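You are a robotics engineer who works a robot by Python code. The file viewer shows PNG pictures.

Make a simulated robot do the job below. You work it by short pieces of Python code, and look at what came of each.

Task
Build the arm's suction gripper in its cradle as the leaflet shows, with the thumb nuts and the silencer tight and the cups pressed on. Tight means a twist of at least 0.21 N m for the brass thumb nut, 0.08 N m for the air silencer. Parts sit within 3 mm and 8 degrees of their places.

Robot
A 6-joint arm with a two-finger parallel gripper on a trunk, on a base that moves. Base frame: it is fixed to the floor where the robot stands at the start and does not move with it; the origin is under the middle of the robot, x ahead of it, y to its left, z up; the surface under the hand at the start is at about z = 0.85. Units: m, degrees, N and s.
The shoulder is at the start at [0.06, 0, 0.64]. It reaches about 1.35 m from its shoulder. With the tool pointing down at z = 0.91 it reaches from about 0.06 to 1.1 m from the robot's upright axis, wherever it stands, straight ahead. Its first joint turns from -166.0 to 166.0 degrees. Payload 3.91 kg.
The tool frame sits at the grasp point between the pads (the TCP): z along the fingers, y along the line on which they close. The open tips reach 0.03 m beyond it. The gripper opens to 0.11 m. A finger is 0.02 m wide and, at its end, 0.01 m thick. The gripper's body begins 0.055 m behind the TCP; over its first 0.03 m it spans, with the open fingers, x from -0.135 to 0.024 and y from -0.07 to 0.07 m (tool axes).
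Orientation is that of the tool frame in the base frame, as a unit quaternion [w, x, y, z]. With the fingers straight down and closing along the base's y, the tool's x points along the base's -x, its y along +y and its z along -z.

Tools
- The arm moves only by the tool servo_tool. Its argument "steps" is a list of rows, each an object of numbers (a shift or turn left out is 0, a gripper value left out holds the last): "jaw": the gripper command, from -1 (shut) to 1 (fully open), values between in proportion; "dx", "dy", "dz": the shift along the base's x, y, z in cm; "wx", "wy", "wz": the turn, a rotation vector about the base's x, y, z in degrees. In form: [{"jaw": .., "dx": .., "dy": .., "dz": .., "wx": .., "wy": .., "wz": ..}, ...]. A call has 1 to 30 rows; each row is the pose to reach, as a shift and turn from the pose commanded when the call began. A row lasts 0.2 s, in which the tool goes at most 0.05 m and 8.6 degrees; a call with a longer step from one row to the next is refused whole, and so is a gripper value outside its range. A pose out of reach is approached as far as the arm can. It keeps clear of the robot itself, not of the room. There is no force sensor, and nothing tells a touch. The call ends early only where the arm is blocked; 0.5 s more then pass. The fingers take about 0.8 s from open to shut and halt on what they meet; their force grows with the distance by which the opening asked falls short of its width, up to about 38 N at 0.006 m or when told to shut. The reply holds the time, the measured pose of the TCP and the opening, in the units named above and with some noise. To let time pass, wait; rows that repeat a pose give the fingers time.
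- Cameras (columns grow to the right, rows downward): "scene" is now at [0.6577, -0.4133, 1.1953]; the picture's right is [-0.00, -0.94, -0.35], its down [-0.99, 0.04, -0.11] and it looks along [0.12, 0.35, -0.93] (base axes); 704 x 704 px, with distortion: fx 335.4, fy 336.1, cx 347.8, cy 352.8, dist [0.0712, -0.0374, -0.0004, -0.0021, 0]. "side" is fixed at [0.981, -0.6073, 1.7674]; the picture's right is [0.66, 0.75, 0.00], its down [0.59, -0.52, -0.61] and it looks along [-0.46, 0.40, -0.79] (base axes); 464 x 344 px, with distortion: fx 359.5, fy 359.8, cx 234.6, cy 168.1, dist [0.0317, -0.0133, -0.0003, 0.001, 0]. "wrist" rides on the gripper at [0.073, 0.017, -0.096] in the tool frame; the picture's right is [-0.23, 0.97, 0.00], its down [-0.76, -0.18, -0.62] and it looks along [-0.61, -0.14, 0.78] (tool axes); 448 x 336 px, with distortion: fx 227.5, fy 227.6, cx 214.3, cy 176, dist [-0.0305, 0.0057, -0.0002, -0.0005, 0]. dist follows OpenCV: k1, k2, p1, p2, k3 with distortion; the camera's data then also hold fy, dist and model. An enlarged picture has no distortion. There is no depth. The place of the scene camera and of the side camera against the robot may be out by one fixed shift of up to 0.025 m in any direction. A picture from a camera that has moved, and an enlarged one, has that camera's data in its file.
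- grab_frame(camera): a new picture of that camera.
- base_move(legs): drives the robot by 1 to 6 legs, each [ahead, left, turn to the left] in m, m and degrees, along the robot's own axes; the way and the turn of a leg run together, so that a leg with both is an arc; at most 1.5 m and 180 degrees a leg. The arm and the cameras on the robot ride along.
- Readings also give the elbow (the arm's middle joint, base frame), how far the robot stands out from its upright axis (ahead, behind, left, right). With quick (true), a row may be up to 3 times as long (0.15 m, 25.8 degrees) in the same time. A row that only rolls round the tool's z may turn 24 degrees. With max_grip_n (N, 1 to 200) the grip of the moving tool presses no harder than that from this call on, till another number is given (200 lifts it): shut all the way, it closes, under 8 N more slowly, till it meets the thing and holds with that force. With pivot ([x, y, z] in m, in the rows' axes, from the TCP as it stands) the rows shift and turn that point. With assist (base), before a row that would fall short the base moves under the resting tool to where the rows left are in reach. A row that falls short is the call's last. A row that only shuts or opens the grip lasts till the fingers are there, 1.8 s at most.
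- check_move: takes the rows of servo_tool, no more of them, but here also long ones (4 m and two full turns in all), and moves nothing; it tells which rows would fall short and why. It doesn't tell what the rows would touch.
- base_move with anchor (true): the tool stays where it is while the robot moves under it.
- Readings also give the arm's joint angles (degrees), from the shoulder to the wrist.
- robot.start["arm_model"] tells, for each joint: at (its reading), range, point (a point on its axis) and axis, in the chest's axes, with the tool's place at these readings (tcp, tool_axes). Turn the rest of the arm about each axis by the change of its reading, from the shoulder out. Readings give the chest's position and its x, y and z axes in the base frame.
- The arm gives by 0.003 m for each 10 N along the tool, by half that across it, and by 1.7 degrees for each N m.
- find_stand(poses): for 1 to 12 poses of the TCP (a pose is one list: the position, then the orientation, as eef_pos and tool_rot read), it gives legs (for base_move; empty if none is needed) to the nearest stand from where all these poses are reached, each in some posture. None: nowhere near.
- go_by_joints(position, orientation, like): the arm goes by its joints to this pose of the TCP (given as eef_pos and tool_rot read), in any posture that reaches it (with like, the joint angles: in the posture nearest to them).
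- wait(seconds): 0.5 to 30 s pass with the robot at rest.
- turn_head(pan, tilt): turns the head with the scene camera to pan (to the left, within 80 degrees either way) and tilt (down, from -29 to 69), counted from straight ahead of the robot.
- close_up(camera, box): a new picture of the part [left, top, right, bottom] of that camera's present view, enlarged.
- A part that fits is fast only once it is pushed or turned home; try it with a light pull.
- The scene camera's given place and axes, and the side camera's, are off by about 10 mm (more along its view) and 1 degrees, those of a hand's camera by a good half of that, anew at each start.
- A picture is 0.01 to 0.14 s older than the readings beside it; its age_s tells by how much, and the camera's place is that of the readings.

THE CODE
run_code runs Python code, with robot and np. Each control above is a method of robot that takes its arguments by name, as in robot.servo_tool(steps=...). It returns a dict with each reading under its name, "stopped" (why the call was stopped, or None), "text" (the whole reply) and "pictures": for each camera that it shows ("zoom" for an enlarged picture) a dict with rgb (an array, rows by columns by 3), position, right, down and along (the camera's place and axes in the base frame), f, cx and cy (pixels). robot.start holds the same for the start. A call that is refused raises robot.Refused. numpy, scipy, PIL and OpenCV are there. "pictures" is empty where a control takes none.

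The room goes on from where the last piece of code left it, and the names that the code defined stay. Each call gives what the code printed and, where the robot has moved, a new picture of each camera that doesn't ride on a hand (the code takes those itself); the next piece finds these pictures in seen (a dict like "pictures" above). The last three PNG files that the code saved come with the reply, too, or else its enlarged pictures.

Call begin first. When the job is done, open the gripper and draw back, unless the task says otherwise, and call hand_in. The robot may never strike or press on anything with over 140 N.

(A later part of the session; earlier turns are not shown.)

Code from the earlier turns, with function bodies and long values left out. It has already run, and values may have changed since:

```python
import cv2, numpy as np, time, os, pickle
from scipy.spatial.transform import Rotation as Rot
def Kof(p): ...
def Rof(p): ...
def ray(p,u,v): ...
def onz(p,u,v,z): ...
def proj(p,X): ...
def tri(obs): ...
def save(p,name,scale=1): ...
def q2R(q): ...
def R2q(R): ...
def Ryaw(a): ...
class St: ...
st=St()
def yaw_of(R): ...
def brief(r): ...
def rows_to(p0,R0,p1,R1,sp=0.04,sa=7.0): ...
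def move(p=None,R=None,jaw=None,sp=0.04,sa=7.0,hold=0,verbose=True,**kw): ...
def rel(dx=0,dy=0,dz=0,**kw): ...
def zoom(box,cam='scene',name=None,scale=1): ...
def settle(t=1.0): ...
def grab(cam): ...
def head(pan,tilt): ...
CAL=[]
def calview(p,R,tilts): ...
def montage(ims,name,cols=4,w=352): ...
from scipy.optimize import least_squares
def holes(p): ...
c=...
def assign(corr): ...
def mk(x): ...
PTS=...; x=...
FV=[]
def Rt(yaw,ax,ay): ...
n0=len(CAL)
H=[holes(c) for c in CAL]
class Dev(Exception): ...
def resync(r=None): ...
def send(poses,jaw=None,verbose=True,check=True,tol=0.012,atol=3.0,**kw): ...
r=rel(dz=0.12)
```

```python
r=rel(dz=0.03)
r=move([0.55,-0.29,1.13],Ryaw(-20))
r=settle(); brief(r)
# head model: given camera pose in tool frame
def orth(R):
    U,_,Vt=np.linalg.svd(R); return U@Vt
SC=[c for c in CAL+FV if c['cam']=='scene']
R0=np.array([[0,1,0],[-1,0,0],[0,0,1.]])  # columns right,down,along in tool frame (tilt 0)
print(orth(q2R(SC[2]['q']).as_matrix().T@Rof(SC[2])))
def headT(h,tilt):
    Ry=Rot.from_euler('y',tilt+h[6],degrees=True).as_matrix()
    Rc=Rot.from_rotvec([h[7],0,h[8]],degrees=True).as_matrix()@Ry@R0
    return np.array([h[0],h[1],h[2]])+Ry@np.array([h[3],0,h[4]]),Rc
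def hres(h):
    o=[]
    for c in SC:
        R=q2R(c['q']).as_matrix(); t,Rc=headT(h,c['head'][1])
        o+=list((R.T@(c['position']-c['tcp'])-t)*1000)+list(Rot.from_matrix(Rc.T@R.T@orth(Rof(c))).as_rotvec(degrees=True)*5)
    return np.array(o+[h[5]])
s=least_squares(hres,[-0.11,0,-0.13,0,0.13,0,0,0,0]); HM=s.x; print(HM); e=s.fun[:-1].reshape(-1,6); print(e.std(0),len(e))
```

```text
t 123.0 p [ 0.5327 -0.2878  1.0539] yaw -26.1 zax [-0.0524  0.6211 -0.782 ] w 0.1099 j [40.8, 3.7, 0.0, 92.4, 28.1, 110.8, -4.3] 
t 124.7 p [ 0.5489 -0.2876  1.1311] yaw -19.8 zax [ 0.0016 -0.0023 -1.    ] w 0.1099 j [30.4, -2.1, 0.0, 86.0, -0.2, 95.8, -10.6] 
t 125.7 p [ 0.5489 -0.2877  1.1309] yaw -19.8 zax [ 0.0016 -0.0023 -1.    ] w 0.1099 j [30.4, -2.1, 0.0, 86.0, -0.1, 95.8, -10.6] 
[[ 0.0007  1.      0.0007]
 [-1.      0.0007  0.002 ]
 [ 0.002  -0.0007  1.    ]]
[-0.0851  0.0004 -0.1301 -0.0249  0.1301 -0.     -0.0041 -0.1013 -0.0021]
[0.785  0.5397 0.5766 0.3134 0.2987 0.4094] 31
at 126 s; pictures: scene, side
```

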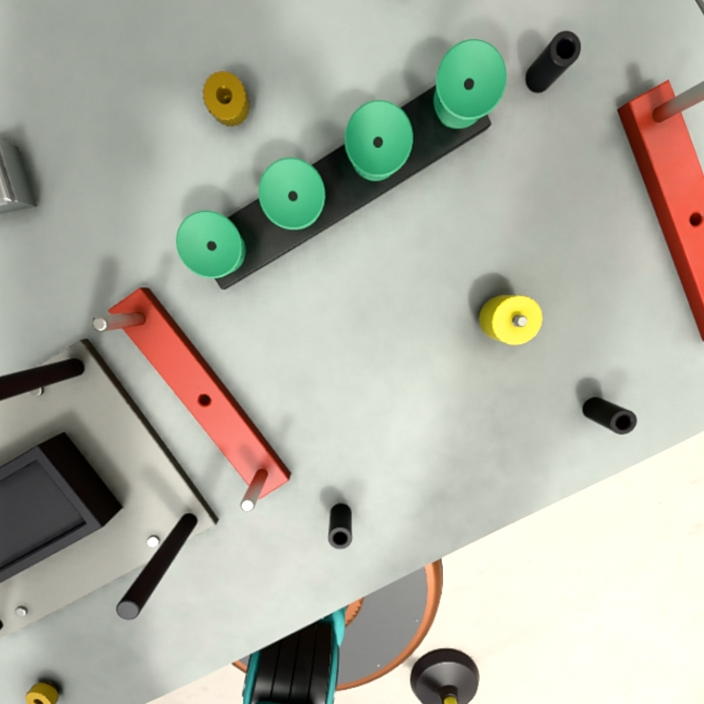

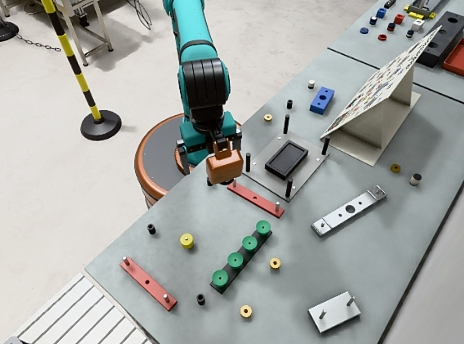

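```python
def headT(pan,tilt):
    Rp=Rot.from_euler('x',-pan,degrees=True).as_matrix(); Ry=Rot.from_euler('y',tilt,degrees=True).as_matrix()
    return np.array([-0.085,0,-0.13])+Rp@Ry@np.array([-0.025,0,0.13]),Rp@Ry@R0
def tool_from(sc,hd):
    t,Rc=headT(*hd); R=orth(Rof(sc))@Rc.T
    return np.array(sc['position'])-R@t,R
last=None
for c in CAL+FV:
    if c['cam']=='scene': last=tool_from(c,c['head'])
    c['T']=last
print(np.mean([c['T'][1].T@(c['tcp']-c['T'][0]) for c in SC],0)*1000,np.mean([(c['tcp']-c['T'][0]) for c in SC],0)*1000,np.std([(c['tcp']-c['T'][0]) for c in SC],0)*1000)
WR=[c for c in CAL+FV if c['cam']=='wrist']
Wt=np.mean([c['T'][1].T@(c['position']-c['T'][0]) for c in WR],0); WRo=orth(np.mean([c['T'][1].T@Rof(c) for c in WR],0))
print(Wt,WRo)
def mk(x):
    def corr(p):
        q=dict(p)
        if p['cam']=='scene':
            o=x[0:6]; R=orth(Rof(p)); pos=np.array(p['position'])+x[12:15]
        else:
            o=x[6:12]; R=p['T'][1]@WRo; pos=p['T'][0]+p['T'][1]@Wt
        q['position']=pos+R@o[3:6]
        R2=R@Rot.from_rotvec(o[0:3]).as_matrix(); q['right'],q['down'],q['along']=R2.T
        return q
    return corr
ALL=CAL+FV; H=[holes(c) for c in ALL]; CALb=CAL; CAL=ALL
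OBS=[[i,k,u,v,None] for i,h in enumerate(H) for k,u,v,a in h]
for it in range(3):
    TH=[0.02,0.01,0.004][it]
    O=assign(mk(x))
    def res(y):
        corr=mk(y[:15]); P=y[15:].reshape(-1,3); cc=[corr(c) for c in CAL]
        return np.concatenate([proj(cc[i],P[j])[0]-[u,v] for i,j,u,v in O])
    s=least_squares(res,np.r_[x,PTS.ravel()],loss='soft_l1',f_scale=0.2,x_scale=0.01)
    x=s.x[:15];PTS=s.x[15:].reshape(-1,3)
    print(len(O),np.sqrt(np.mean(s.fun**2)))
print(np.degrees(x[0:3]),x[3:6],np.degrees(x[6:9]),x[9:12],x[12:15]);print(PTS)
C=np.linalg.inv(s.jac.T@s.jac)*np.mean(s.fun**2); print(np.sqrt(np.diag(C))*1000)
e=s.fun.reshape(-1,2)
for i in range(len(CAL)):
    print(i,CAL[i]['cam'],[np.round(e[k],1).tolist() for k,o in enumerate(O) if o[0]==i])
```

```text
[ 0.0046 -0.1416 -0.0522] [-0.025  -0.1185 -0.0816] [0.6345 0.7041 0.5713]
[ 0.0727  0.0166 -0.0948] [[-0.2272 -0.7615 -0.607 ]
 [ 0.9739 -0.1777 -0.1415]
 [-0.0001 -0.6233  0.782 ]]
190 1.3721241577012906
192 0.10995558593626395
192 0.10995558593626395
[-0.4401  0.1245 -0.1266] [0.0046 0.0168 0.01  ] [-0.6668  0.2996 -0.2528] [-0.0018  0.0009  0.0121] [ 0.0064  0.0179 -0.0076]
[[ 0.6737 -0.2257  0.8889]
 [ 0.684  -0.2848  0.889 ]
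 [ 0.6944 -0.3439  0.889 ]
 [ 0.7047 -0.403   0.889 ]
 [ 0.5777 -0.1649  0.8612]
 [ 0.5816 -0.5424  0.8613]]
[0.1094 0.1214 0.0868 0.0338 0.0328 0.0222 0.5441 0.3271 0.2548 0.1359 0.2029 0.0935 0.0308 0.0307 0.0763 0.0319 0.0316 0.0805 0.0346 0.0336 0.0842 0.037
 0.0371 0.0879 0.0399 0.0479 0.0897 0.0323 0.0357 0.0838 0.0663 0.1674 0.1655]
0 scene [[-0.0, -0.0], [-0.0, -0.0], [-0.0, 0.1], [0.0, -0.3], [0.2, 0.1]]
1 wrist [[-0.0, 0.0], [0.0, 0.2], [0.1, -0.0], [0.2, 0.2], [-0.1, 0.2]]
2 scene [[0.1, 0.1], [-0.0, 0.0], [-0.1, 0.0], [-0.1, -0.0], [0.1, 0.1], [-0.1, -0.2]]
3 scene [[-0.0, 0.1], [-0.0, 0.1], [0.0, 0.0], [-0.0, 0.1], [0.0, 0.1]]
4 wrist [[0.1, -0.1], [-0.1, 0.0], [0.1, 0.1], [0.2, -0.0], [-0.1, -0.0], [-0.1, -0.1]]
5 scene [[0.0, 0.0], [0.0, 0.0], [0.0, -0.1], [0.1, 0.0], [0.2, -0.0]]
6 scene [[0.1, -0.0], [0.0, 0.1], [0.0, 0.2]]
7 wrist [[-0.0, -0.3], [0.0, -0.1], [0.0, -0.1], [0.0, -0.1], [-0.1, -0.3]]
8 scene [[0.0, -0.1], [0.0, -0.0], [-0.0, -0.0], [-0.0, -0.0], [-0.0, 0.1]]
9 scene [[0.0, 0.0], [0.1, 0.1], [0.0, 0.1], [0.1, 0.0], [-0.2, -0.1], [0.1, 0.1]]
10 wrist [[0.0, 0.1], [0.0, 0.2], [0.0, 0.2], [0.2, 0.1], [-0.0, 0.3]]
11 scene [[0.1, 0.0]]
12 scene [[0.0, 0.0], [0.1, 0.0], [0.2, 0.1], [0.2, 0.2]]
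13 wrist [[-0.2, 0.0], [0.0, -0.0], [0.1, -0.1]]
14 scene [[-0.0, -0.1], [0.1, -0.1], [0.1, -0.0], [0.2, -0.0], [-0.1, -0.1]]
15 scene [[-0.1, -0.1], [-0.0, -0.1], [-0.1, -0.1], [-0.0, -0.2], [0.0, -0.1]]
16 wrist [[-0.0, 0.1], [-0.0, 0.2], [-0.0, 0.1], [-0.1, 0.0]]
17 scene [[-0.3, 0.1], [-0.2, 0.1], [-0.1, 0.1], [-0.0, 0.0], [-0.2, 0.1], [0.1, 0.1]]
18 scene [[-0.0, 0.1], [0.1, 0.1], [0.1, 0.2], [-0.0, 0.1], [0.0, 0.1], [0.4, 0.2]]
19 wrist [[-0.1, -0.5], [-0.0, -0.2]]
20 scene [[0.1, 0.0], [0.0, 0.1], [0.1, 0.1], [0.2, 0.0], [0.2, 0.1], [0.3, -0.0]]
21 scene [[-0.0, -0.0], [-0.0, -0.0], [-0.1, -0.0], [-0.1, 0.0], [0.1, 0.1]]
22 wrist [[-0.1, -0.1], [-0.0, -0.2]]
23 scene [[-0.0, -0.3], [-0.1, -0.1], [-0.1, -0.1], [-0.1, -0.0], [0.0, 0.1]]
24 scene [[0.0, 0.0], [0.1, -0.0], [0.1, 0.0], [0.1, -0.0], [0.1, 0.1], [-0.0, -0.0]]
25 wrist [[-0.1, -0.1], [-0.0, -0.0], [0.1, -0.0], [0.1, -0.2]]
26 scene [[-0.1, 0.0], [0.0, 0.0], [-0.0, 0.1]]
27 scene [[-0.0, -0.1], [0.2, -0.1]]
28 wrist [[-0.0, 0.0], [-0.1, 0.0], [-0.1, -0.1], [0.1, -0.1], [-0.1, 0.1]]
29 scene [[-0.0, -0.1], [0.2, -0.0]]
30 wrist [[-0.1, -0.1], [0.0, 0.1], [0.0, -0.0], [-0.0, -0.1], [-0.1, -0.0]]
31 scene [[-0.2, -0.2], [-0.1, -0.0], [0.0, 0.0], [0.2, -0.1]]
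32 scene [[-0.1, -0.2], [-0.1, 0.0], [-0.1, 0.0], [0.1, 0.1], [-0.1, -0.1]]
33 wrist [[-0.0, 0.1]]
34 scene [[0.1, -0.0], [-0.0, -0.1]]
35 scene [[-0.1, 0.1]]
36 wrist [[0.1, -0.1], [0.0, 0.0], [0.1, 0.1]]
37 scene [[0.0, 0.0], [-0.2, -0.1]]
38 wrist [[0.2, 0.0], [0.0, 0.1], [0.1, -0.1]]
39 scene [[0.3, -0.0]]
40 wrist [[-0.1, -0.0], [-0.1, -0.1], [-0.2, -0.0]]
41 scene [[-0.4, -0.3], [-0.0, 0.1]]
42 scene [[0.0, -0.0], [0.1, 0.0], [0.1, 0.1], [0.2, -0.0], [-0.2, -0.1]]
43 wrist [[0.1, -0.1], [-0.0, 0.1], [0.0, 0.1]]
44 scene [[-0.2, -0.1], [-0.2, 0.0], [-0.1, 0.1], [-0.1, 0.0], [0.0, 0.1]]
45 wrist [[0.0, 0.0], [-0.0, 0.0], [0.1, -0.0], [0.0, -0.0], [-0.2, -0.1]]
46 scene []
47 wrist [[0.0, 0.0], [0.2, 0.1], [0.1, 0.0], [0.1, 0.1]]
48 scene [[0.1, 0.0], [0.1, -0.0], [0.2, 0.1]]
49 wrist [[-0.1, 0.1], [-0.0, 0.1], [0.0, 0.1]]
at 126 s; pictures: none, as the robot has not moved
```

```python
XC=x.copy(); CORR=mk(XC); pickle.dump((XC,Wt,WRo),open('calib.pkl','wb'))
def _scene_raw():
    return st.rawscene
def sense(t=0.7):
    """settle, take the scene picture, set true tool pose"""
    if t: settle(t)
    p=robot.grab_frame(camera='scene')['pictures']['scene']
    st.T=tool_from(p,st.last['head pan, tilt'])
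    q=dict(p); q['cam']='scene'; q['T']=st.T; st.sc=CORR(q); return st.sc
def wrist():
    q=dict(robot.grab_frame(camera='wrist')['pictures']['wrist']); q['cam']='wrist'; q['T']=st.T; st.wr=CORR(q); return st.wr
def zoomat(X,half,cam='scene',base=None):
    """zoom around world point X, half = half size in m"""
    if base is None:
        if cam=='scene': base=st.sc
        else:
            q=dict(robot.start['pictures']['wrist']); q['cam']='wrist'; q['T']=st.T; base=CORR(q)
    Hh,W=base['rgb'].shape[:2]
    X=np.array(X,float); u,v=proj(base,X)[0]; d=(X-base['position'])@base['along']
    h=max(half*base['f']/d,W/12.0); hv=h*Hh/W
    h=min(h,W/2); hv=min(hv,Hh/2)
    u=np.clip(u,h,W-h); v=np.clip(v,hv,Hh-hv)
    z=dict(robot.close_up(camera=cam,box=[int(round(u-h)),int(round(v-hv)),int(round(u+h)),int(round(v+hv))])['pictures']['zoom'])
    z['cam']=cam; z['T']=st.T
    return CORR(z)
def ortho(p,c,z,half,n=700,grid=0.01,yaw=0):
    """top view on plane z: up = +x, left = +y"""
    t=np.linspace(half,-half,n); A,B=np.meshgrid(t,t,indexing='ij')
    ca,sa=np.cos(np.radians(yaw)),np.sin(np.radians(yaw))
    X=np.stack([c[0]+A*ca-B*sa,c[1]+A*sa+B*ca,np.full_like(A,z)],-1).reshape(-1,3)
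    uv=fproj(p,X).reshape(n,n,2).astype(np.float32)
    im=cv2.remap(p['rgb'],uv[...,0],uv[...,1],cv2.INTER_CUBIC)
    if grid:
        for g in np.arange(-int(half/grid),int(half/grid)+1)*grid:
            k=int(round((half-g)/(2*half)*(n-1)))
            cv2.line(im,(k,0),(k,8),(255,0,255),1); cv2.line(im,(0,k),(8,k),(255,0,255),1)
            for g2 in np.arange(-int(half/grid),int(half/grid)+1)*grid:
                k2=int(round((half-g2)/(2*half)*(n-1))); cv2.circle(im,(k,k2),1 if (abs(g)+abs(g2))>1e-9 else 3,(255,0,255),-1)
    return im
def fproj(p,X):
    c=(np.atleast_2d(X)-p['position'])@Rof(p); x_=c[:,0]/c[:,2]; y_=c[:,1]/c[:,2]
    k1,k2,p1,p2,k3=p.get('dist',[0,0,0,0,0]); r2=x_*x_+y_*y_; g=1+k1*r2+k2*r2*r2+k3*r2**3
    xd=x_*g+2*p1*x_*y_+p2*(r2+2*x_*x_); yd=y_*g+p1*(r2+2*y_*y_)+2*p2*x_*y_
    return np.stack([p['f']*xd+p['cx'],p.get('fy',p['f'])*yd+p['cy']],-1)
def camto(cx,cy,z,yaw):
    """put the lens (tilt 0) over cx,cy"""
    d=Rot.from_euler('z',yaw,degrees=True).apply([0.0932,-0.0046,0])+XC[12:15]
    return move([cx-d[0],cy-d[1],z],Ryaw(yaw))
V={}
head(0,0)
camto(0.50,-0.05,1.10,-10); V['cr1']=sense()
V['cr1z']=zoomat([0.51,0.0,0.88],0.08)
camto(0.60,0.0,1.10,-30); V['cr2']=sense()
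V['cr2z']=zoomat([0.51,0.0,0.88],0.08)
save(V['cr1'],'a.png',1.4);save(V['cr1z'],'b.png',1.4);save(V['cr2z'],'c.png',1.4)
```

```text
t 129.2 p [ 0.4018 -0.0496  1.0981] yaw -9.9 zax [ 0.0036 -0.0043 -1.    ] w 0.1099 j [8.0, -23.8, 0.0, 107.7, -0.2, 95.7, 1.8] 
t 131.3 p [0.5154 0.0322 1.0998] yaw -29.9 zax [-0.0015 -0.0058 -1.    ] w 0.1099 j [-4.3, -13.1, 0.0, 99.7, -0.4, 93.4, 34.3]
at 132 s; pictures: scene, side, a.png, b.png, c.png
```

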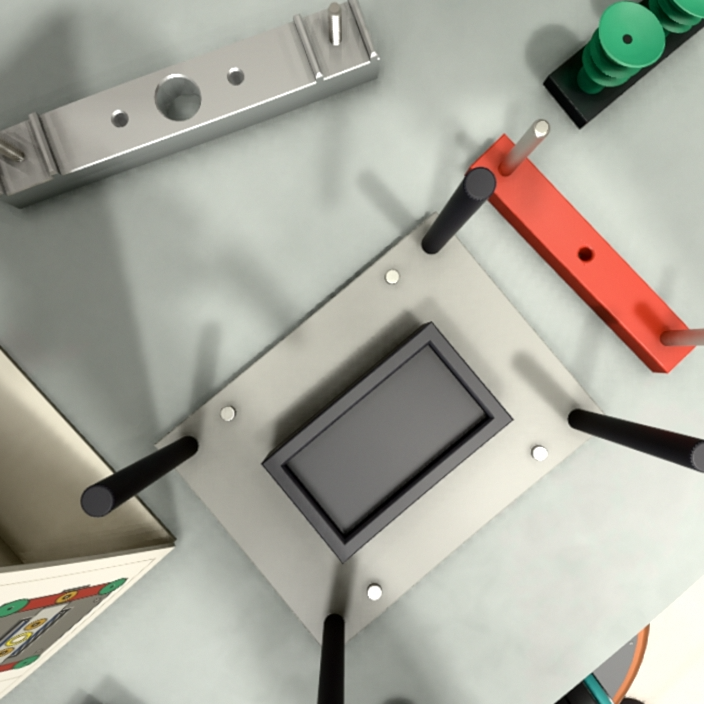

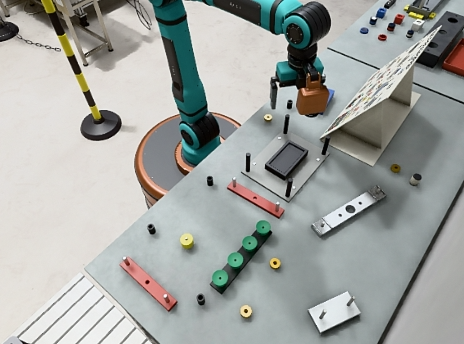

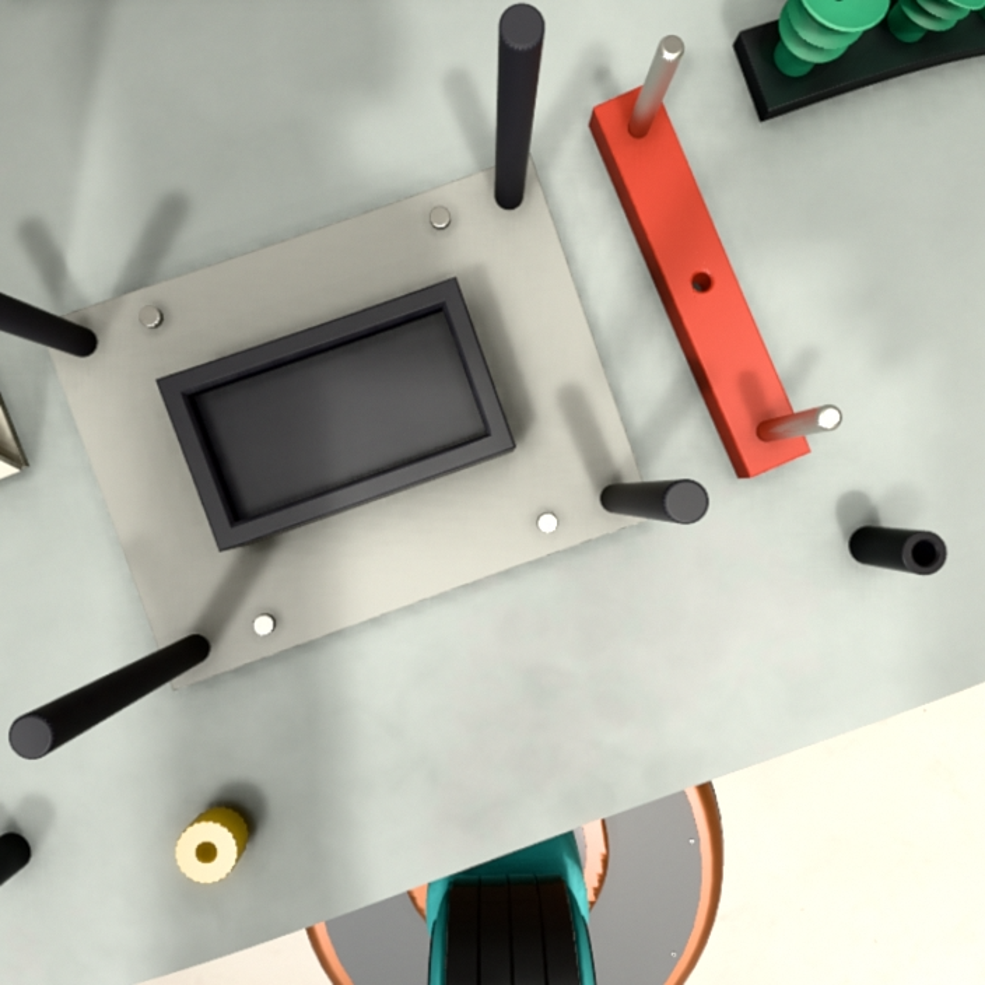

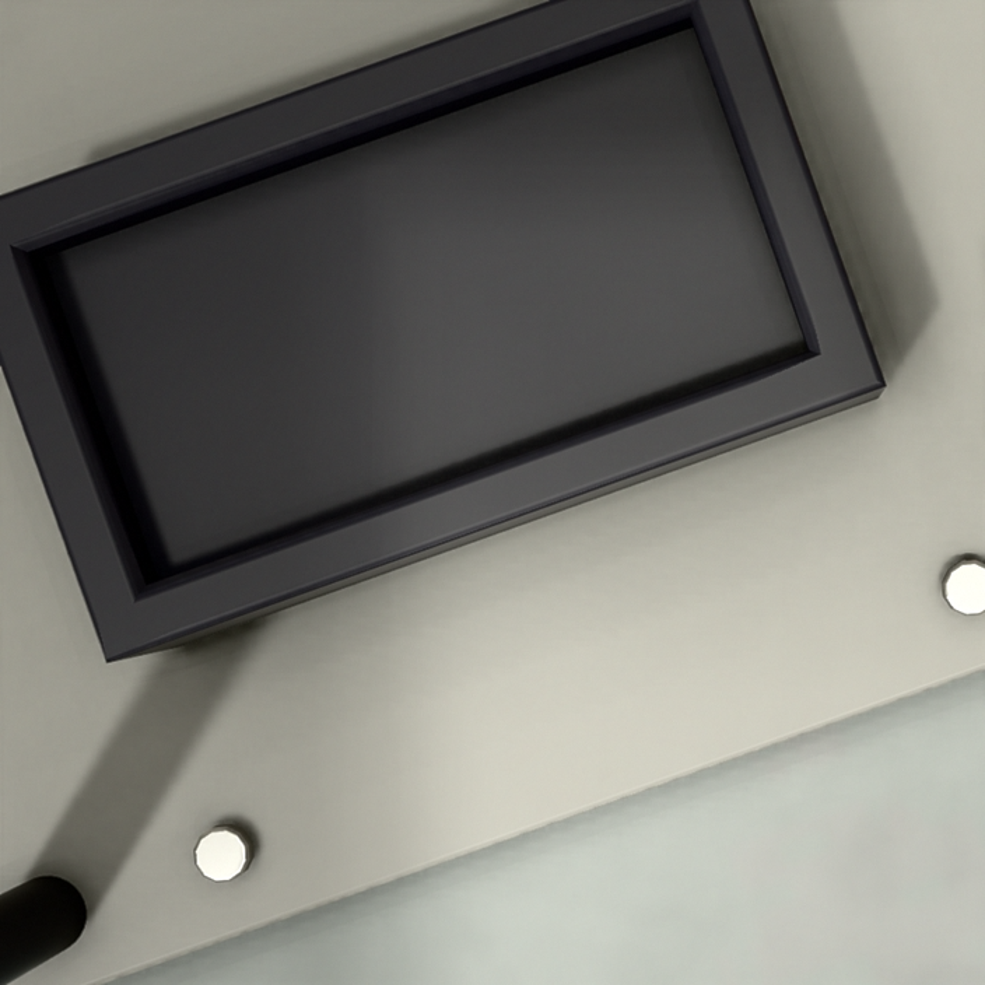

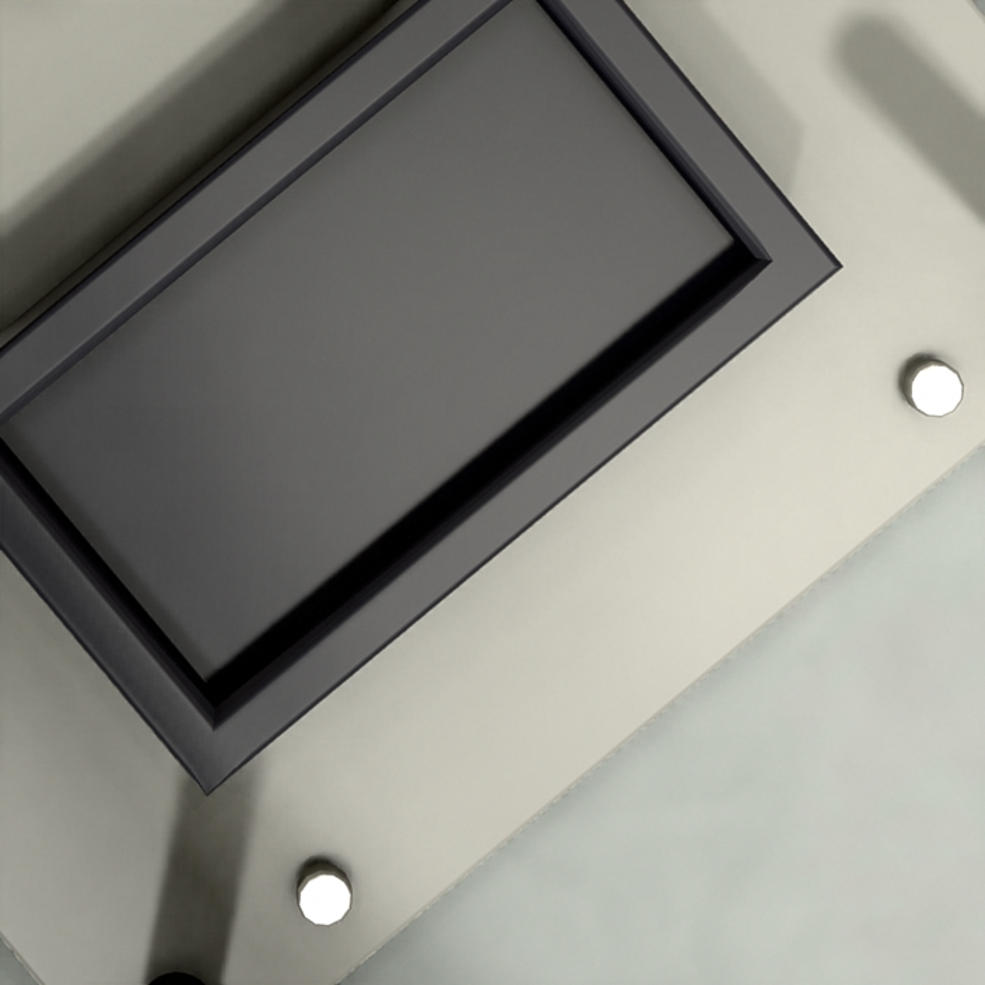

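```python
def sc_(uv,s): return ((uv[0]+0.5)/s-0.5,(uv[1]+0.5)/s-0.5)
for n,a,b in [('c1',(456,278),(431,322)),('c2',(515,448),(513,419)),('c3',(220,549),(343,562)),('c4',(158,380),(262,463)),('post',(522,27),(481,183)),('s1',(440,217),(392,277)),('s2',(547,522),(540,453)),('s3',(263,625),(374,592)),('s4',(150,317),(227,413)),('leaf',(27,466),(175,543)),('pin',(672,48),(541,128))]:
    print(n,tri([(V['cr1'],*sc_(a,1.4)),(V['cr2'],*b)]))
print('in1',tri([(V['cr1z'],*sc_((820,354),1.4)),(V['cr2z'],*sc_((772,261),1.4))]))
print('in2',tri([(V['cr1z'],*sc_((135,601),1.4)),(V['cr2z'],*sc_((215,729),1.4))]))
print('out1',tri([(V['cr1z'],*sc_((886,386),1.4)),(V['cr2z'],*sc_((843,266),1.4))]))
print('out2',tri([(V['cr1z'],*sc_((107,661),1.4)),(V['cr2z'],*sc_((207,795),1.4))]))
print('fl1',tri([(V['cr1z'],*sc_((803,343),1.4)),(V['cr2z'],*sc_((736,243),1.4))]))
def circ(x,y,z,r,n=48,a0=0,a1=360):
    a=np.radians(np.linspace(a0,a1,n,endpoint=False)); return np.stack([x+r*np.cos(a),y+r*np.sin(a),np.full(n,z)],1),np.stack([-np.sin(a),np.cos(a),np.zeros(n)],1)
def seg(A,B,n=20,m=0.06):
    A=np.array(A,float);B=np.array(B,float);t=np.linspace(m,1-m,n)[:,None]; return A+(B-A)*t,np.tile((B-A)/np.linalg.norm(B-A),(n,1))
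def rect(x,y,z,yaw,L,W,n=20):
    """L along the direction yaw (deg from +x)"""
    d=np.array([np.cos(np.radians(yaw)),np.sin(np.radians(yaw)),0]);e=np.array([-d[1],d[0],0]);c=np.array([x,y,z])
    C=[c+d*L/2+e*W/2,c-d*L/2+e*W/2,c-d*L/2-e*W/2,c+d*L/2-e*W/2]
    return cat([seg(C[i],C[(i+1)%4],n) for i in range(4)])
def cat(l): return np.concatenate([a for a,b in l]),np.concatenate([b for a,b in l])
def edges(p,X,T,w,sig=0.8,ch=None):
    uv=fproj(p,X); t=fproj(p,X+T*1e-4)-uv; t/=np.linalg.norm(t,axis=1)[:,None]+1e-12; nn=np.stack([t[:,1],-t[:,0]],1)
    key='_b%s'%sig
    if key not in p: p[key]=cv2.GaussianBlur(p['rgb'].astype(np.float32),(0,0),sig)
    im=p[key]; ss=np.arange(-w-1,w+1.01,0.25)
    acc=0
    for o in (-1.5,0,1.5):
        P=(uv[:,None,:]+t[:,None,:]*o+nn[:,None,:]*ss[None,:,None]).astype(np.float32)
        acc=acc+cv2.remap(im,P[...,0],P[...,1],cv2.INTER_CUBIC,borderMode=cv2.BORDER_REPLICATE)/3
    g=acc[:,4:]-acc[:,:-4]; g=np.linalg.norm(g,axis=2) if ch is None else np.abs(g@np.array(ch,float)); s2=ss[2:-2]
    k=np.argmax(g*np.exp(-0.5*(s2/(w*1.2))**2),1); k=np.clip(k,2,g.shape[1]-3); i=np.arange(len(k))
    a,b,c=g[i,k-2],g[i,k],g[i,k+2]; off=s2[k]+np.clip(0.5*(a-c)/(a-2*b+c-1e-9),-1,1)*0.5
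    Hh,W=im.shape[:2]; ok=(uv[:,0]>3)&(uv[:,0]<W-4)&(uv[:,1]>3)&(uv[:,1]<Hh-4)&(b>3)&(abs(off)<w)
    return uv+nn*off[:,None],nn,ok
def fit(model,x0,views,ws=(8,4,2.5),free=None,name=None,ch=None,quiet=False,prior=None,crop=True,cols=None,cw=None):
    """model(x,view)->(X,T)"""
    x0=np.array(x0,float); free=list(range(len(x0))) if free is None else list(free); xx=x0.copy()
    for w in ws:
        E=[edges(p,*model(xx,p),w,ch=ch) for p in views]
        def res(y):
            z=xx.copy(); z[free]=y
            o=[(((fproj(p,model(z,p)[0])-e[0])*e[1]).sum(1))[e[2]] for p,e in zip(views,E)]
            return np.concatenate(o)
        s=least_squares(res,xx[free],loss='cauchy',f_scale=max(0.4,w/6),x_scale='jac',diff_step=None); xx[free]=s.x
    if not quiet: print('fit',np.round(xx,5).tolist(),'n',len(s.fun),'med px %.2f'%np.median(abs(s.fun)),'inl %.2f'%np.mean(abs(s.fun)<1))
    if name: show(views,[model(xx,p)[0] for p in views],name,crop,cols,cw)
    return xx
def show(views,Xs,name,crop=True,cols=None,cw=None):
    ims=[]
    cols=cols or min(len(views),3 if len(views)!=4 else 2); cw=cw or (700 if cols<3 else 500)
    if not isinstance(Xs,list): Xs=[Xs]*len(views)
    for p,X in zip(views,Xs):
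        uv=fproj(p,X); im=p['rgb']; Hh,W=im.shape[:2]
        if crop:
            lo=np.clip(uv.min(0),0,[W,Hh]);hi=np.clip(uv.max(0),0,[W,Hh]);c=(lo+hi)/2;h=min(max((hi-lo).max()*0.7+8,20),W/2)
        else: c=np.array([W/2,Hh/2]);h=W/2
        k=cw/(2*h); M=np.array([[k,0,cw/2-k*c[0]],[0,k,cw/2-k*c[1]]])
        o=cv2.warpAffine(im,M,(cw,cw),flags=cv2.INTER_CUBIC)
        for a in uv@M[:,:2].T+M[:,2]:
            if abs(a).max()<5000: cv2.circle(o,(int(a[0]*16),int(a[1]*16)),16,(255,0,255),-1,cv2.LINE_AA,4)
        ims.append(o)
    montage(ims,name,cols,cw)
```

```text
c1 (array([ 0.5901, -0.0532,  0.8808]), [array([-0.1,  0.1]), array([ 0.1, -0.2])])
c2 (array([ 0.5158, -0.0662,  0.8805]), [array([ 0.4, -0.3]), array([-0.3,  0.4])])
c3 (array([0.4943, 0.0622, 0.8825]), [array([-0.,  0.]), array([ 0., -0.])])
c4 (array([0.5675, 0.0756, 0.8809]), [array([-0.1,  0.1]), array([ 0.1, -0.1])])
post (array([ 0.6331, -0.0846,  0.9375]), [array([ 0.4, -0.6]), array([-0.4,  0.6])])
s1 (array([ 0.6274, -0.0509,  0.8605]), [array([-0.2,  0.2]), array([ 0.2, -0.2])])
s2 (array([ 0.4807, -0.0765,  0.8619]), [array([ 0.1, -0.1]), array([-0.1,  0.1])])
s3 (array([0.456 , 0.0612, 0.8603]), [array([ 0.1, -0.1]), array([-0.1,  0.1])])
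s4 (array([0.6038, 0.0875, 0.8591]), [array([ 0., -0.]), array([-0.,  0.])])
leaf (array([0.5468, 0.1595, 0.8536]), [array([-1.6,  0.6]), array([ 1. , -1.3])])
pin (array([ 0.6505, -0.1472,  0.9007]), [array([ 0.1, -0.1]), array([-0.1,  0.1])])
in1 (array([ 0.5223, -0.0569,  0.8821]), [array([-0.1,  0.1]), array([ 0.1, -0.1])])
in2 (array([0.5019, 0.0566, 0.8822]), [array([ 0.1, -0.1]), array([-0.1,  0.1])])
out1 (array([ 0.5157, -0.0665,  0.8813]), [array([ 0.1, -0.1]), array([-0.1,  0.1])])
out2 (array([0.4932, 0.063 , 0.8816]), [array([-0.3,  0.2]), array([ 0.2, -0.3])])
fl1 (array([ 0.5254, -0.0548,  0.876 ]), [array([ 0.5, -0.4]), array([-0.4,  0.5])])
at 132 s; pictures: none, as the robot has not moved
```

```python
def m_cr(x,p): return rect(x[0],x[1],x[2],x[3],x[4],x[5])
CR=fit(m_cr,[0.5417,0.0045,0.8815,99.8,0.1312,0.0755],[V['cr1'],V['cr2'],V['cr1z'],V['cr2z']],ws=(4,2.5,2),name='a.png')
camto(0.80,-0.28,1.06,-30); V['pl1']=sense()
print(onz(V['pl1'],352,352,0.86))
save(V['pl1'],'b.png')
```

```text
fit [0.54163, 0.00491, 0.88112, 99.95624, 0.13201, 0.07603] n 288 med px 0.22 inl 0.87
t 135.0 p [ 0.7155 -0.2459  1.0604] yaw -29.9 zax [-0.001  -0.0039 -1.    ] w 0.1099 j [20.5, 10.0, 0.0, 79.4, -0.3, 90.4, 9.5] 
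[ 0.7985 -0.2803  0.86  ]
at 136 s; pictures: scene, side, a.png, b.png
```

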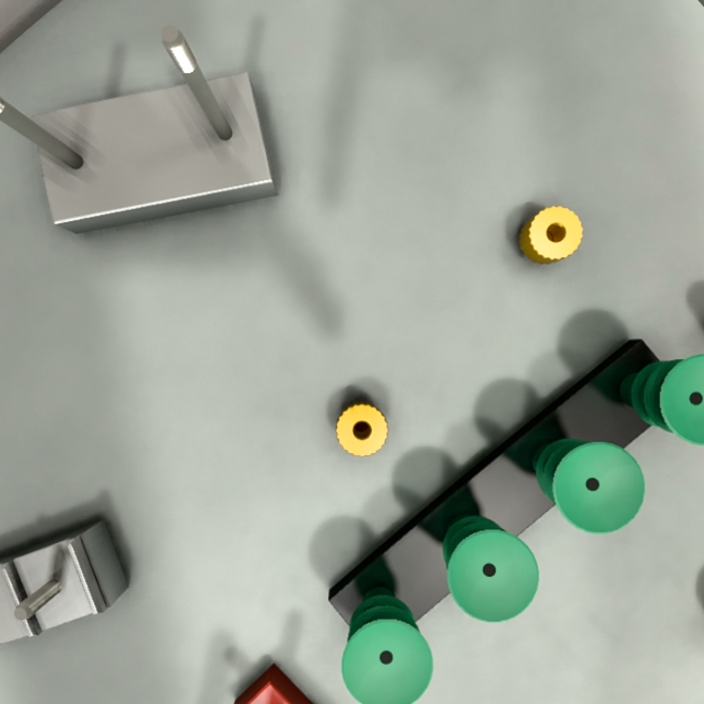

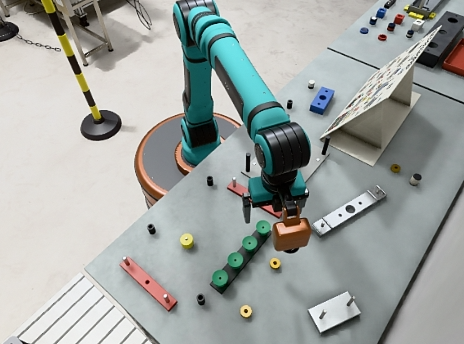

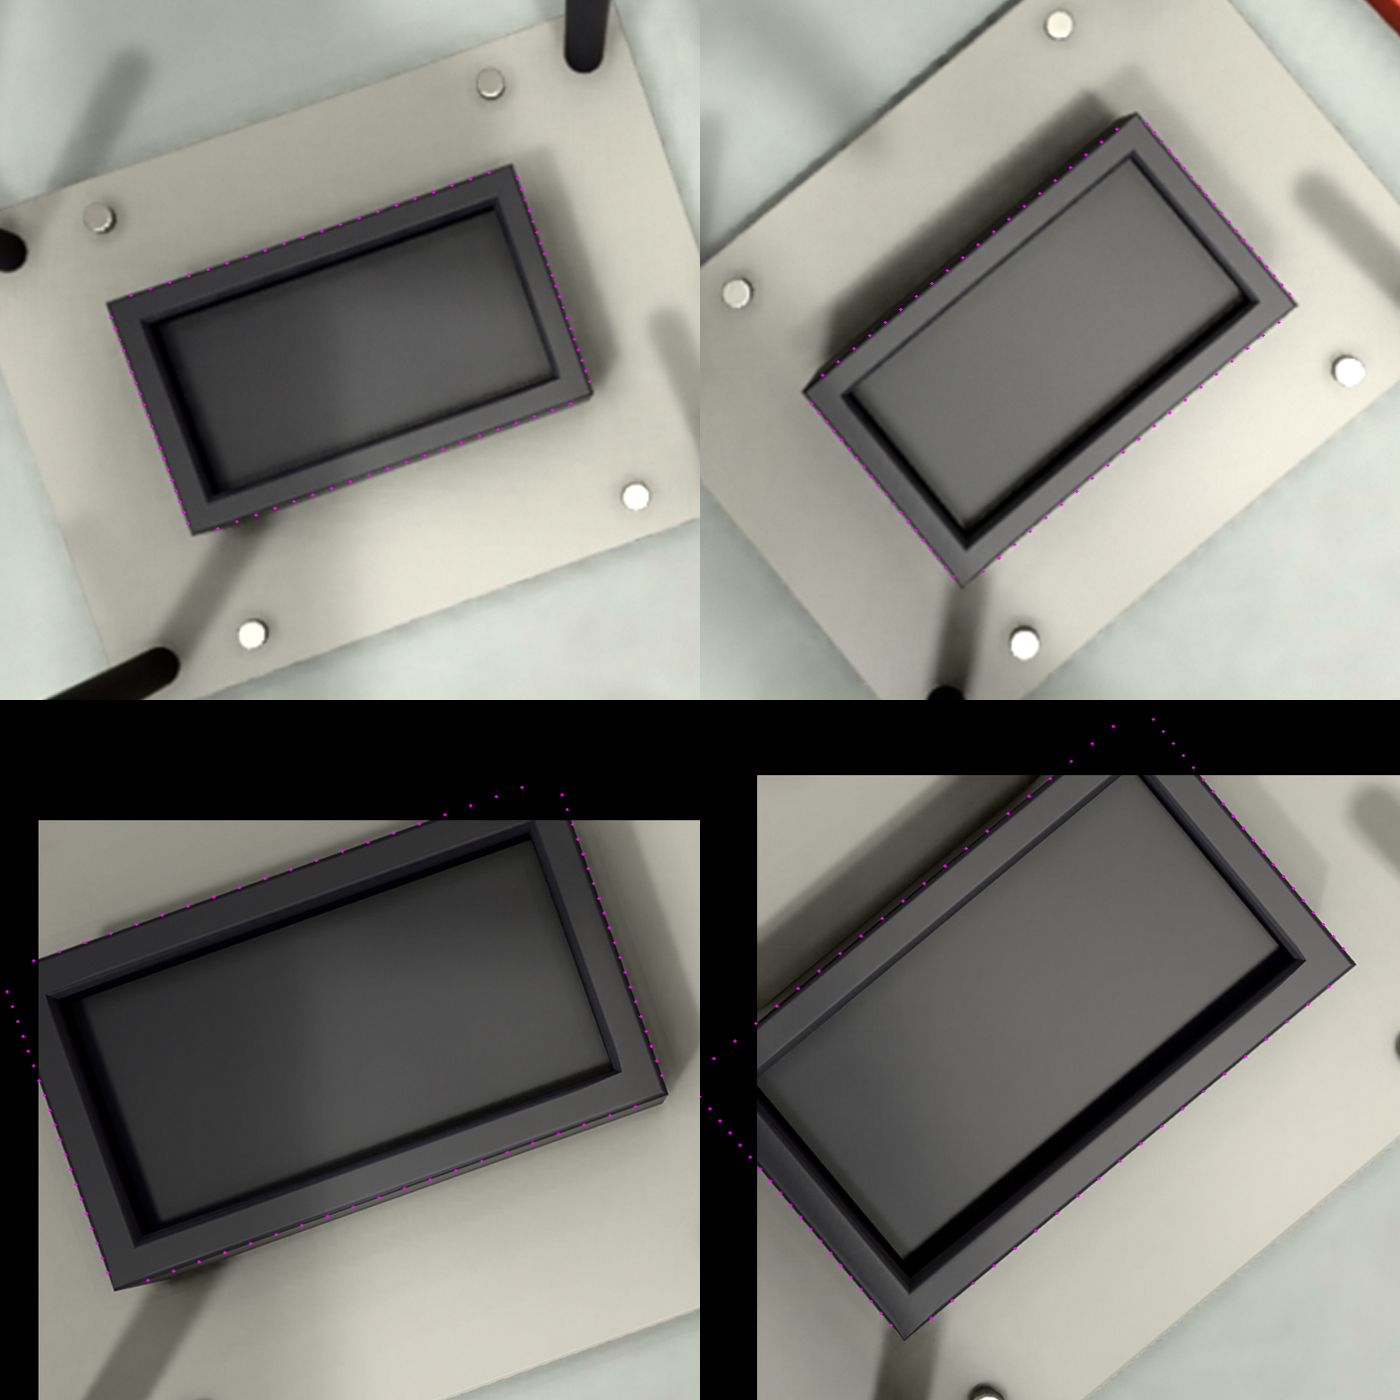

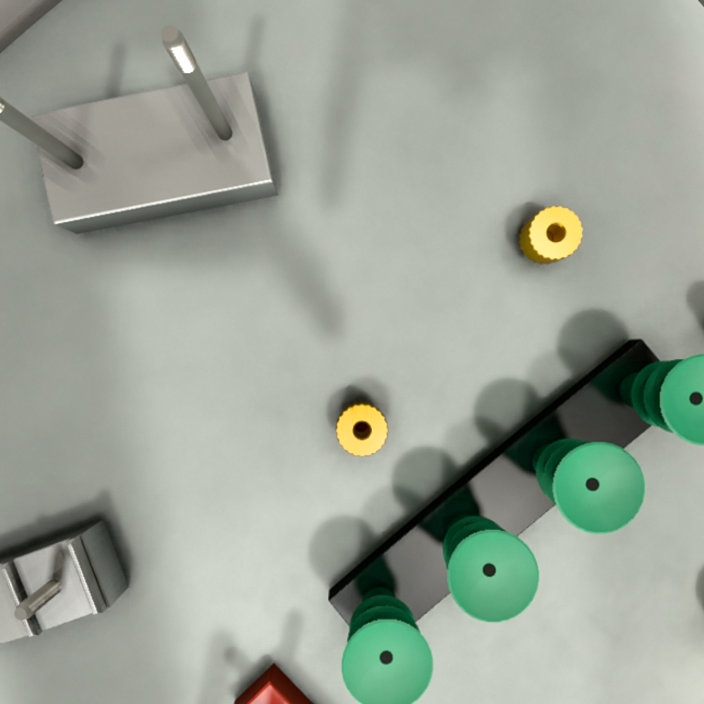

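```python
f6=CORR(FV[6])
print('wall',onz(f6,200,540,0.852),onz(f6,700,538,0.852))
p=V['pl1']
for a,b in [((54,222),(230,488)),((272,181),(327,513)),((176,36),(239,524))]: pass
print([onz(p,*a,0.866) for a in [(54,222),(272,181),(247,73),(77,163),(225,135)]])
c=CORR(CAL[12]); save(c,'a.png',1.5)
camto(0.90,-0.22,1.06,-100); V['pl2']=sense(); V['pl2z']=zoomat([0.955,-0.225,0.88],0.085)
save(V['pl2z'],'b.png',1.4)
```

```text
wall [ 1.0712 -0.3429  0.852 ] [0.955  0.3074 0.852 ]
[array([ 0.9296, -0.1826,  0.866 ]), array([ 0.895 , -0.2881,  0.866 ]), array([ 0.9469, -0.3042,  0.866 ]), array([ 0.9494, -0.2075,  0.866 ]), array([ 0.926 , -0.2789,  0.866 ])]
t 138.2 p [ 0.9145 -0.1465  1.0589] yaw -100.0 zax [-0.0048 -0.0067 -1.    ] w 0.1099 j [9.6, 29.1, 0.0, 51.5, -0.3, 99.4, 90.4]
at 139 s; pictures: scene, side, a.png, b.png
```

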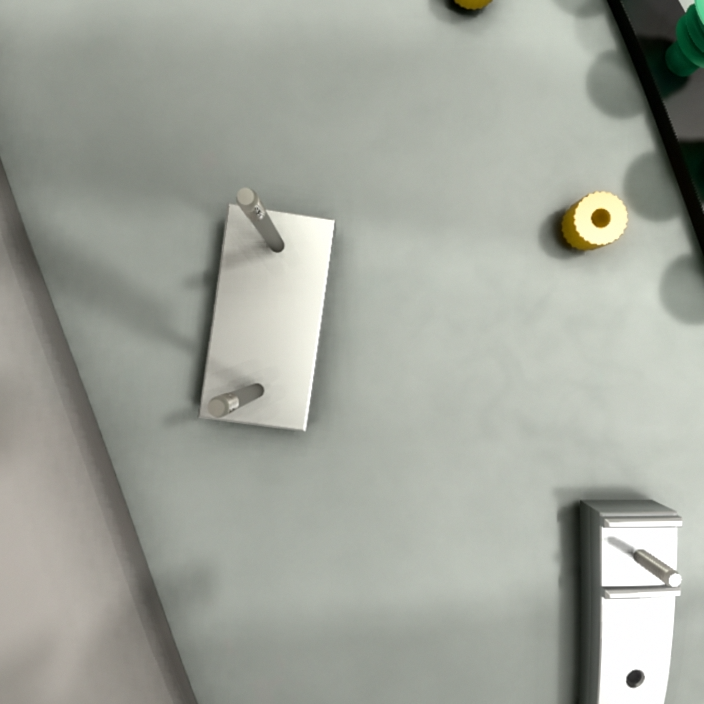

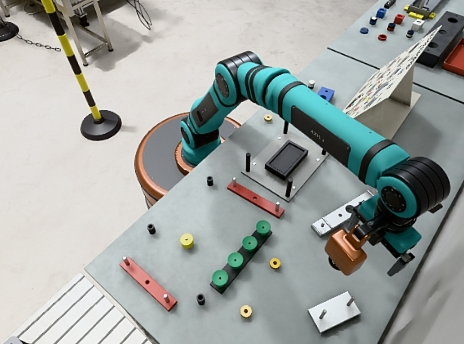

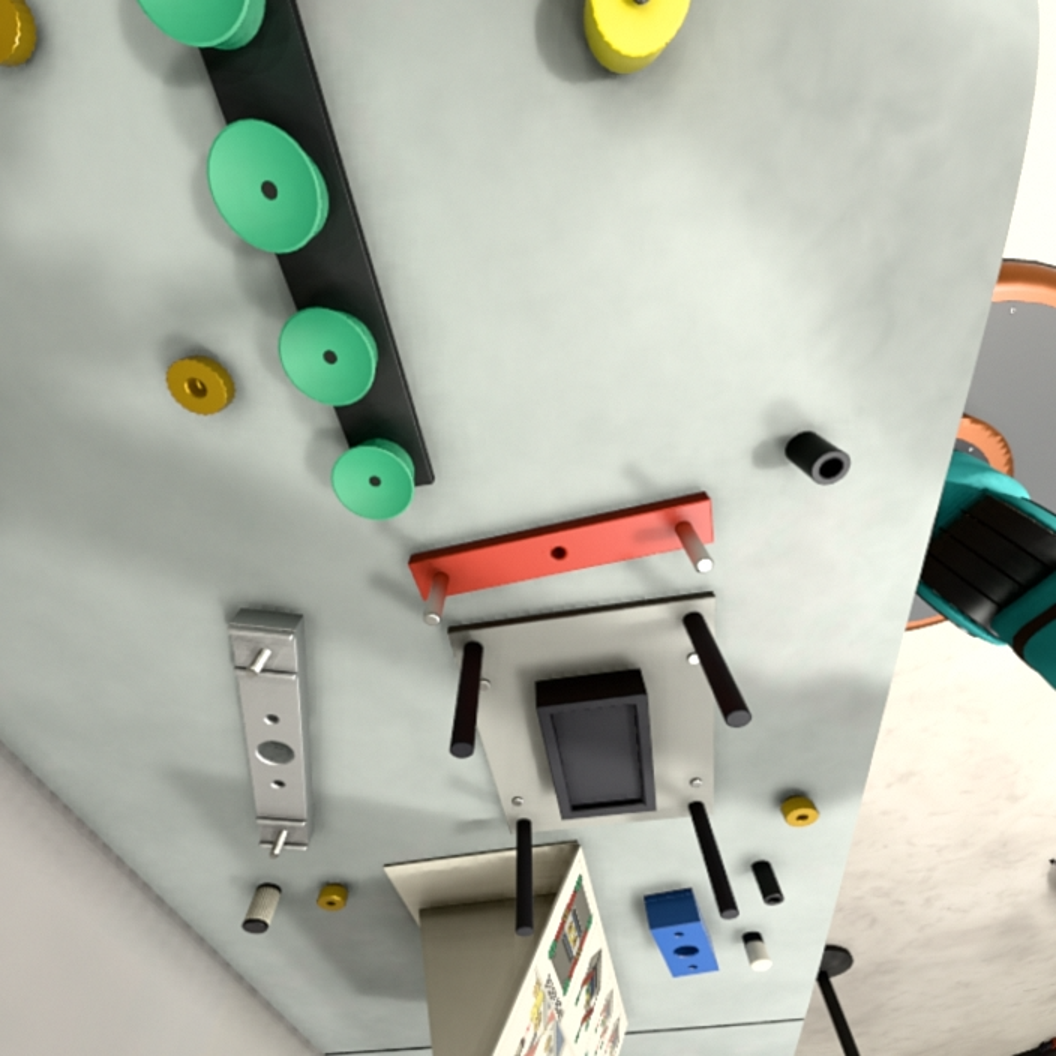

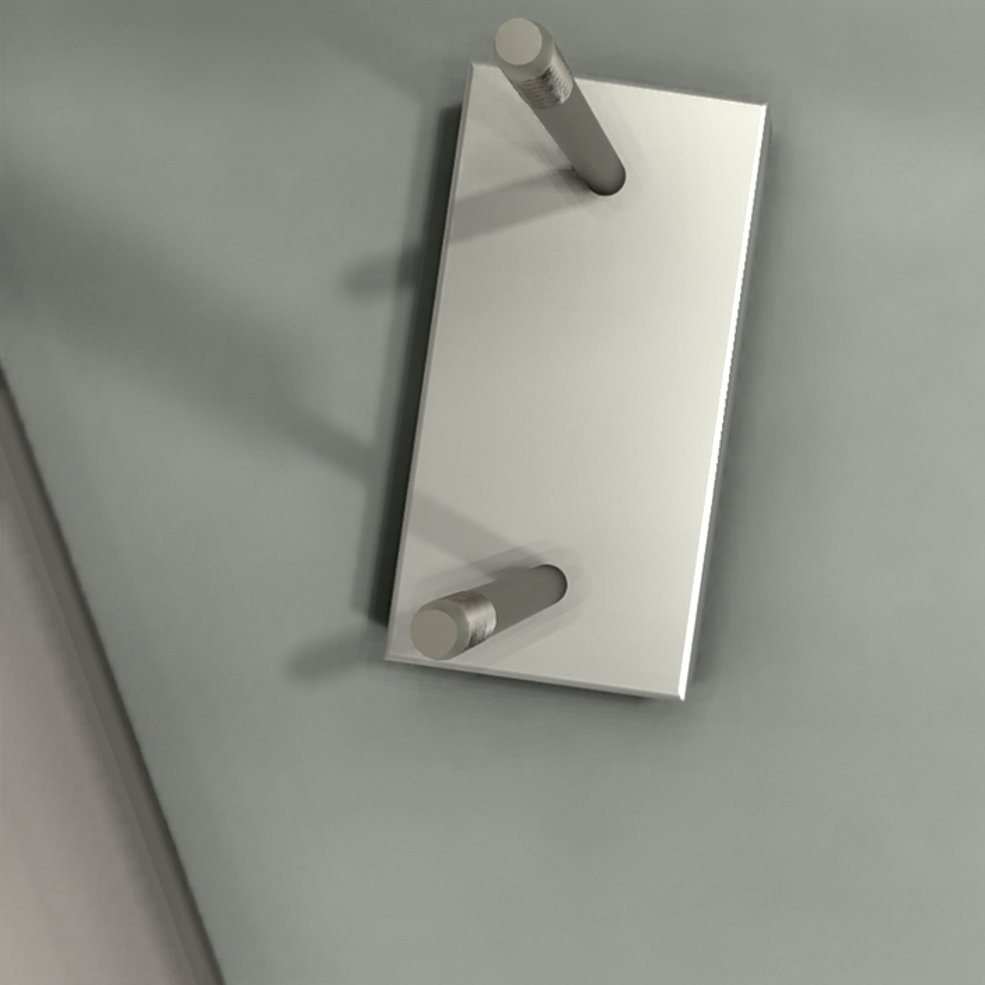

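```python
a=V['pl1'];b=V['pl2z']
for n,u,v in [('c1',(54,222),(684,699)),('c2',(272,181),(767,103)),('c3',(247,73),(472,63)),('tip',(172,36),(519,41))]:
    print(n,tri([(a,*u),(b,*sc_(v,1.4))]))
def m_pl(x,p): return rect(*x[:6])
PL=fit(m_pl,[0.938,-0.243,0.866,71.9,0.111,0.055],[V['pl1'],V['pl2'],V['pl2z']],ws=(5,3,2),name='a.png')
camto(0.80,-0.04,1.08,-100); V['bm1']=sense(); V['bm1z']=zoomat([0.775,0.0,0.87],0.14)
save(V['bm1z'],'b.png',1.5)
V['fi1z']=zoomat([0.79,0.19,0.87],0.06); save(V['fi1z'],'c.png',1.2)
```

```text
c1 (array([ 0.9296, -0.1822,  0.8658]), [array([-0.4,  0.6]), array([-0.9, -1.1])])
c2 (array([ 0.8957, -0.2881,  0.8644]), [array([-0.1,  0.3]), array([-0.4, -0.6])])
c3 (array([ 0.9482, -0.3044,  0.8644]), [array([-0.,  0.]), array([-0., -0.])])
tip (array([ 0.9274, -0.2799,  0.9186]), [array([ 0.1, -0.4]), array([0.5, 0.6])])
fit [0.9394, -0.24296, 0.86442, 72.12092, 0.11192, 0.05596] n 234 med px 0.26 inl 0.89
t 141.0 p [0.8168 0.0339 1.0794] yaw -100.0 zax [-0.0048 -0.0067 -1.    ] w 0.1099 j [-2.6, 16.4, 0.0, 68.6, -0.3, 95.0, 102.5]
at 142 s; pictures: scene, side, a.png, b.png, c.png
```

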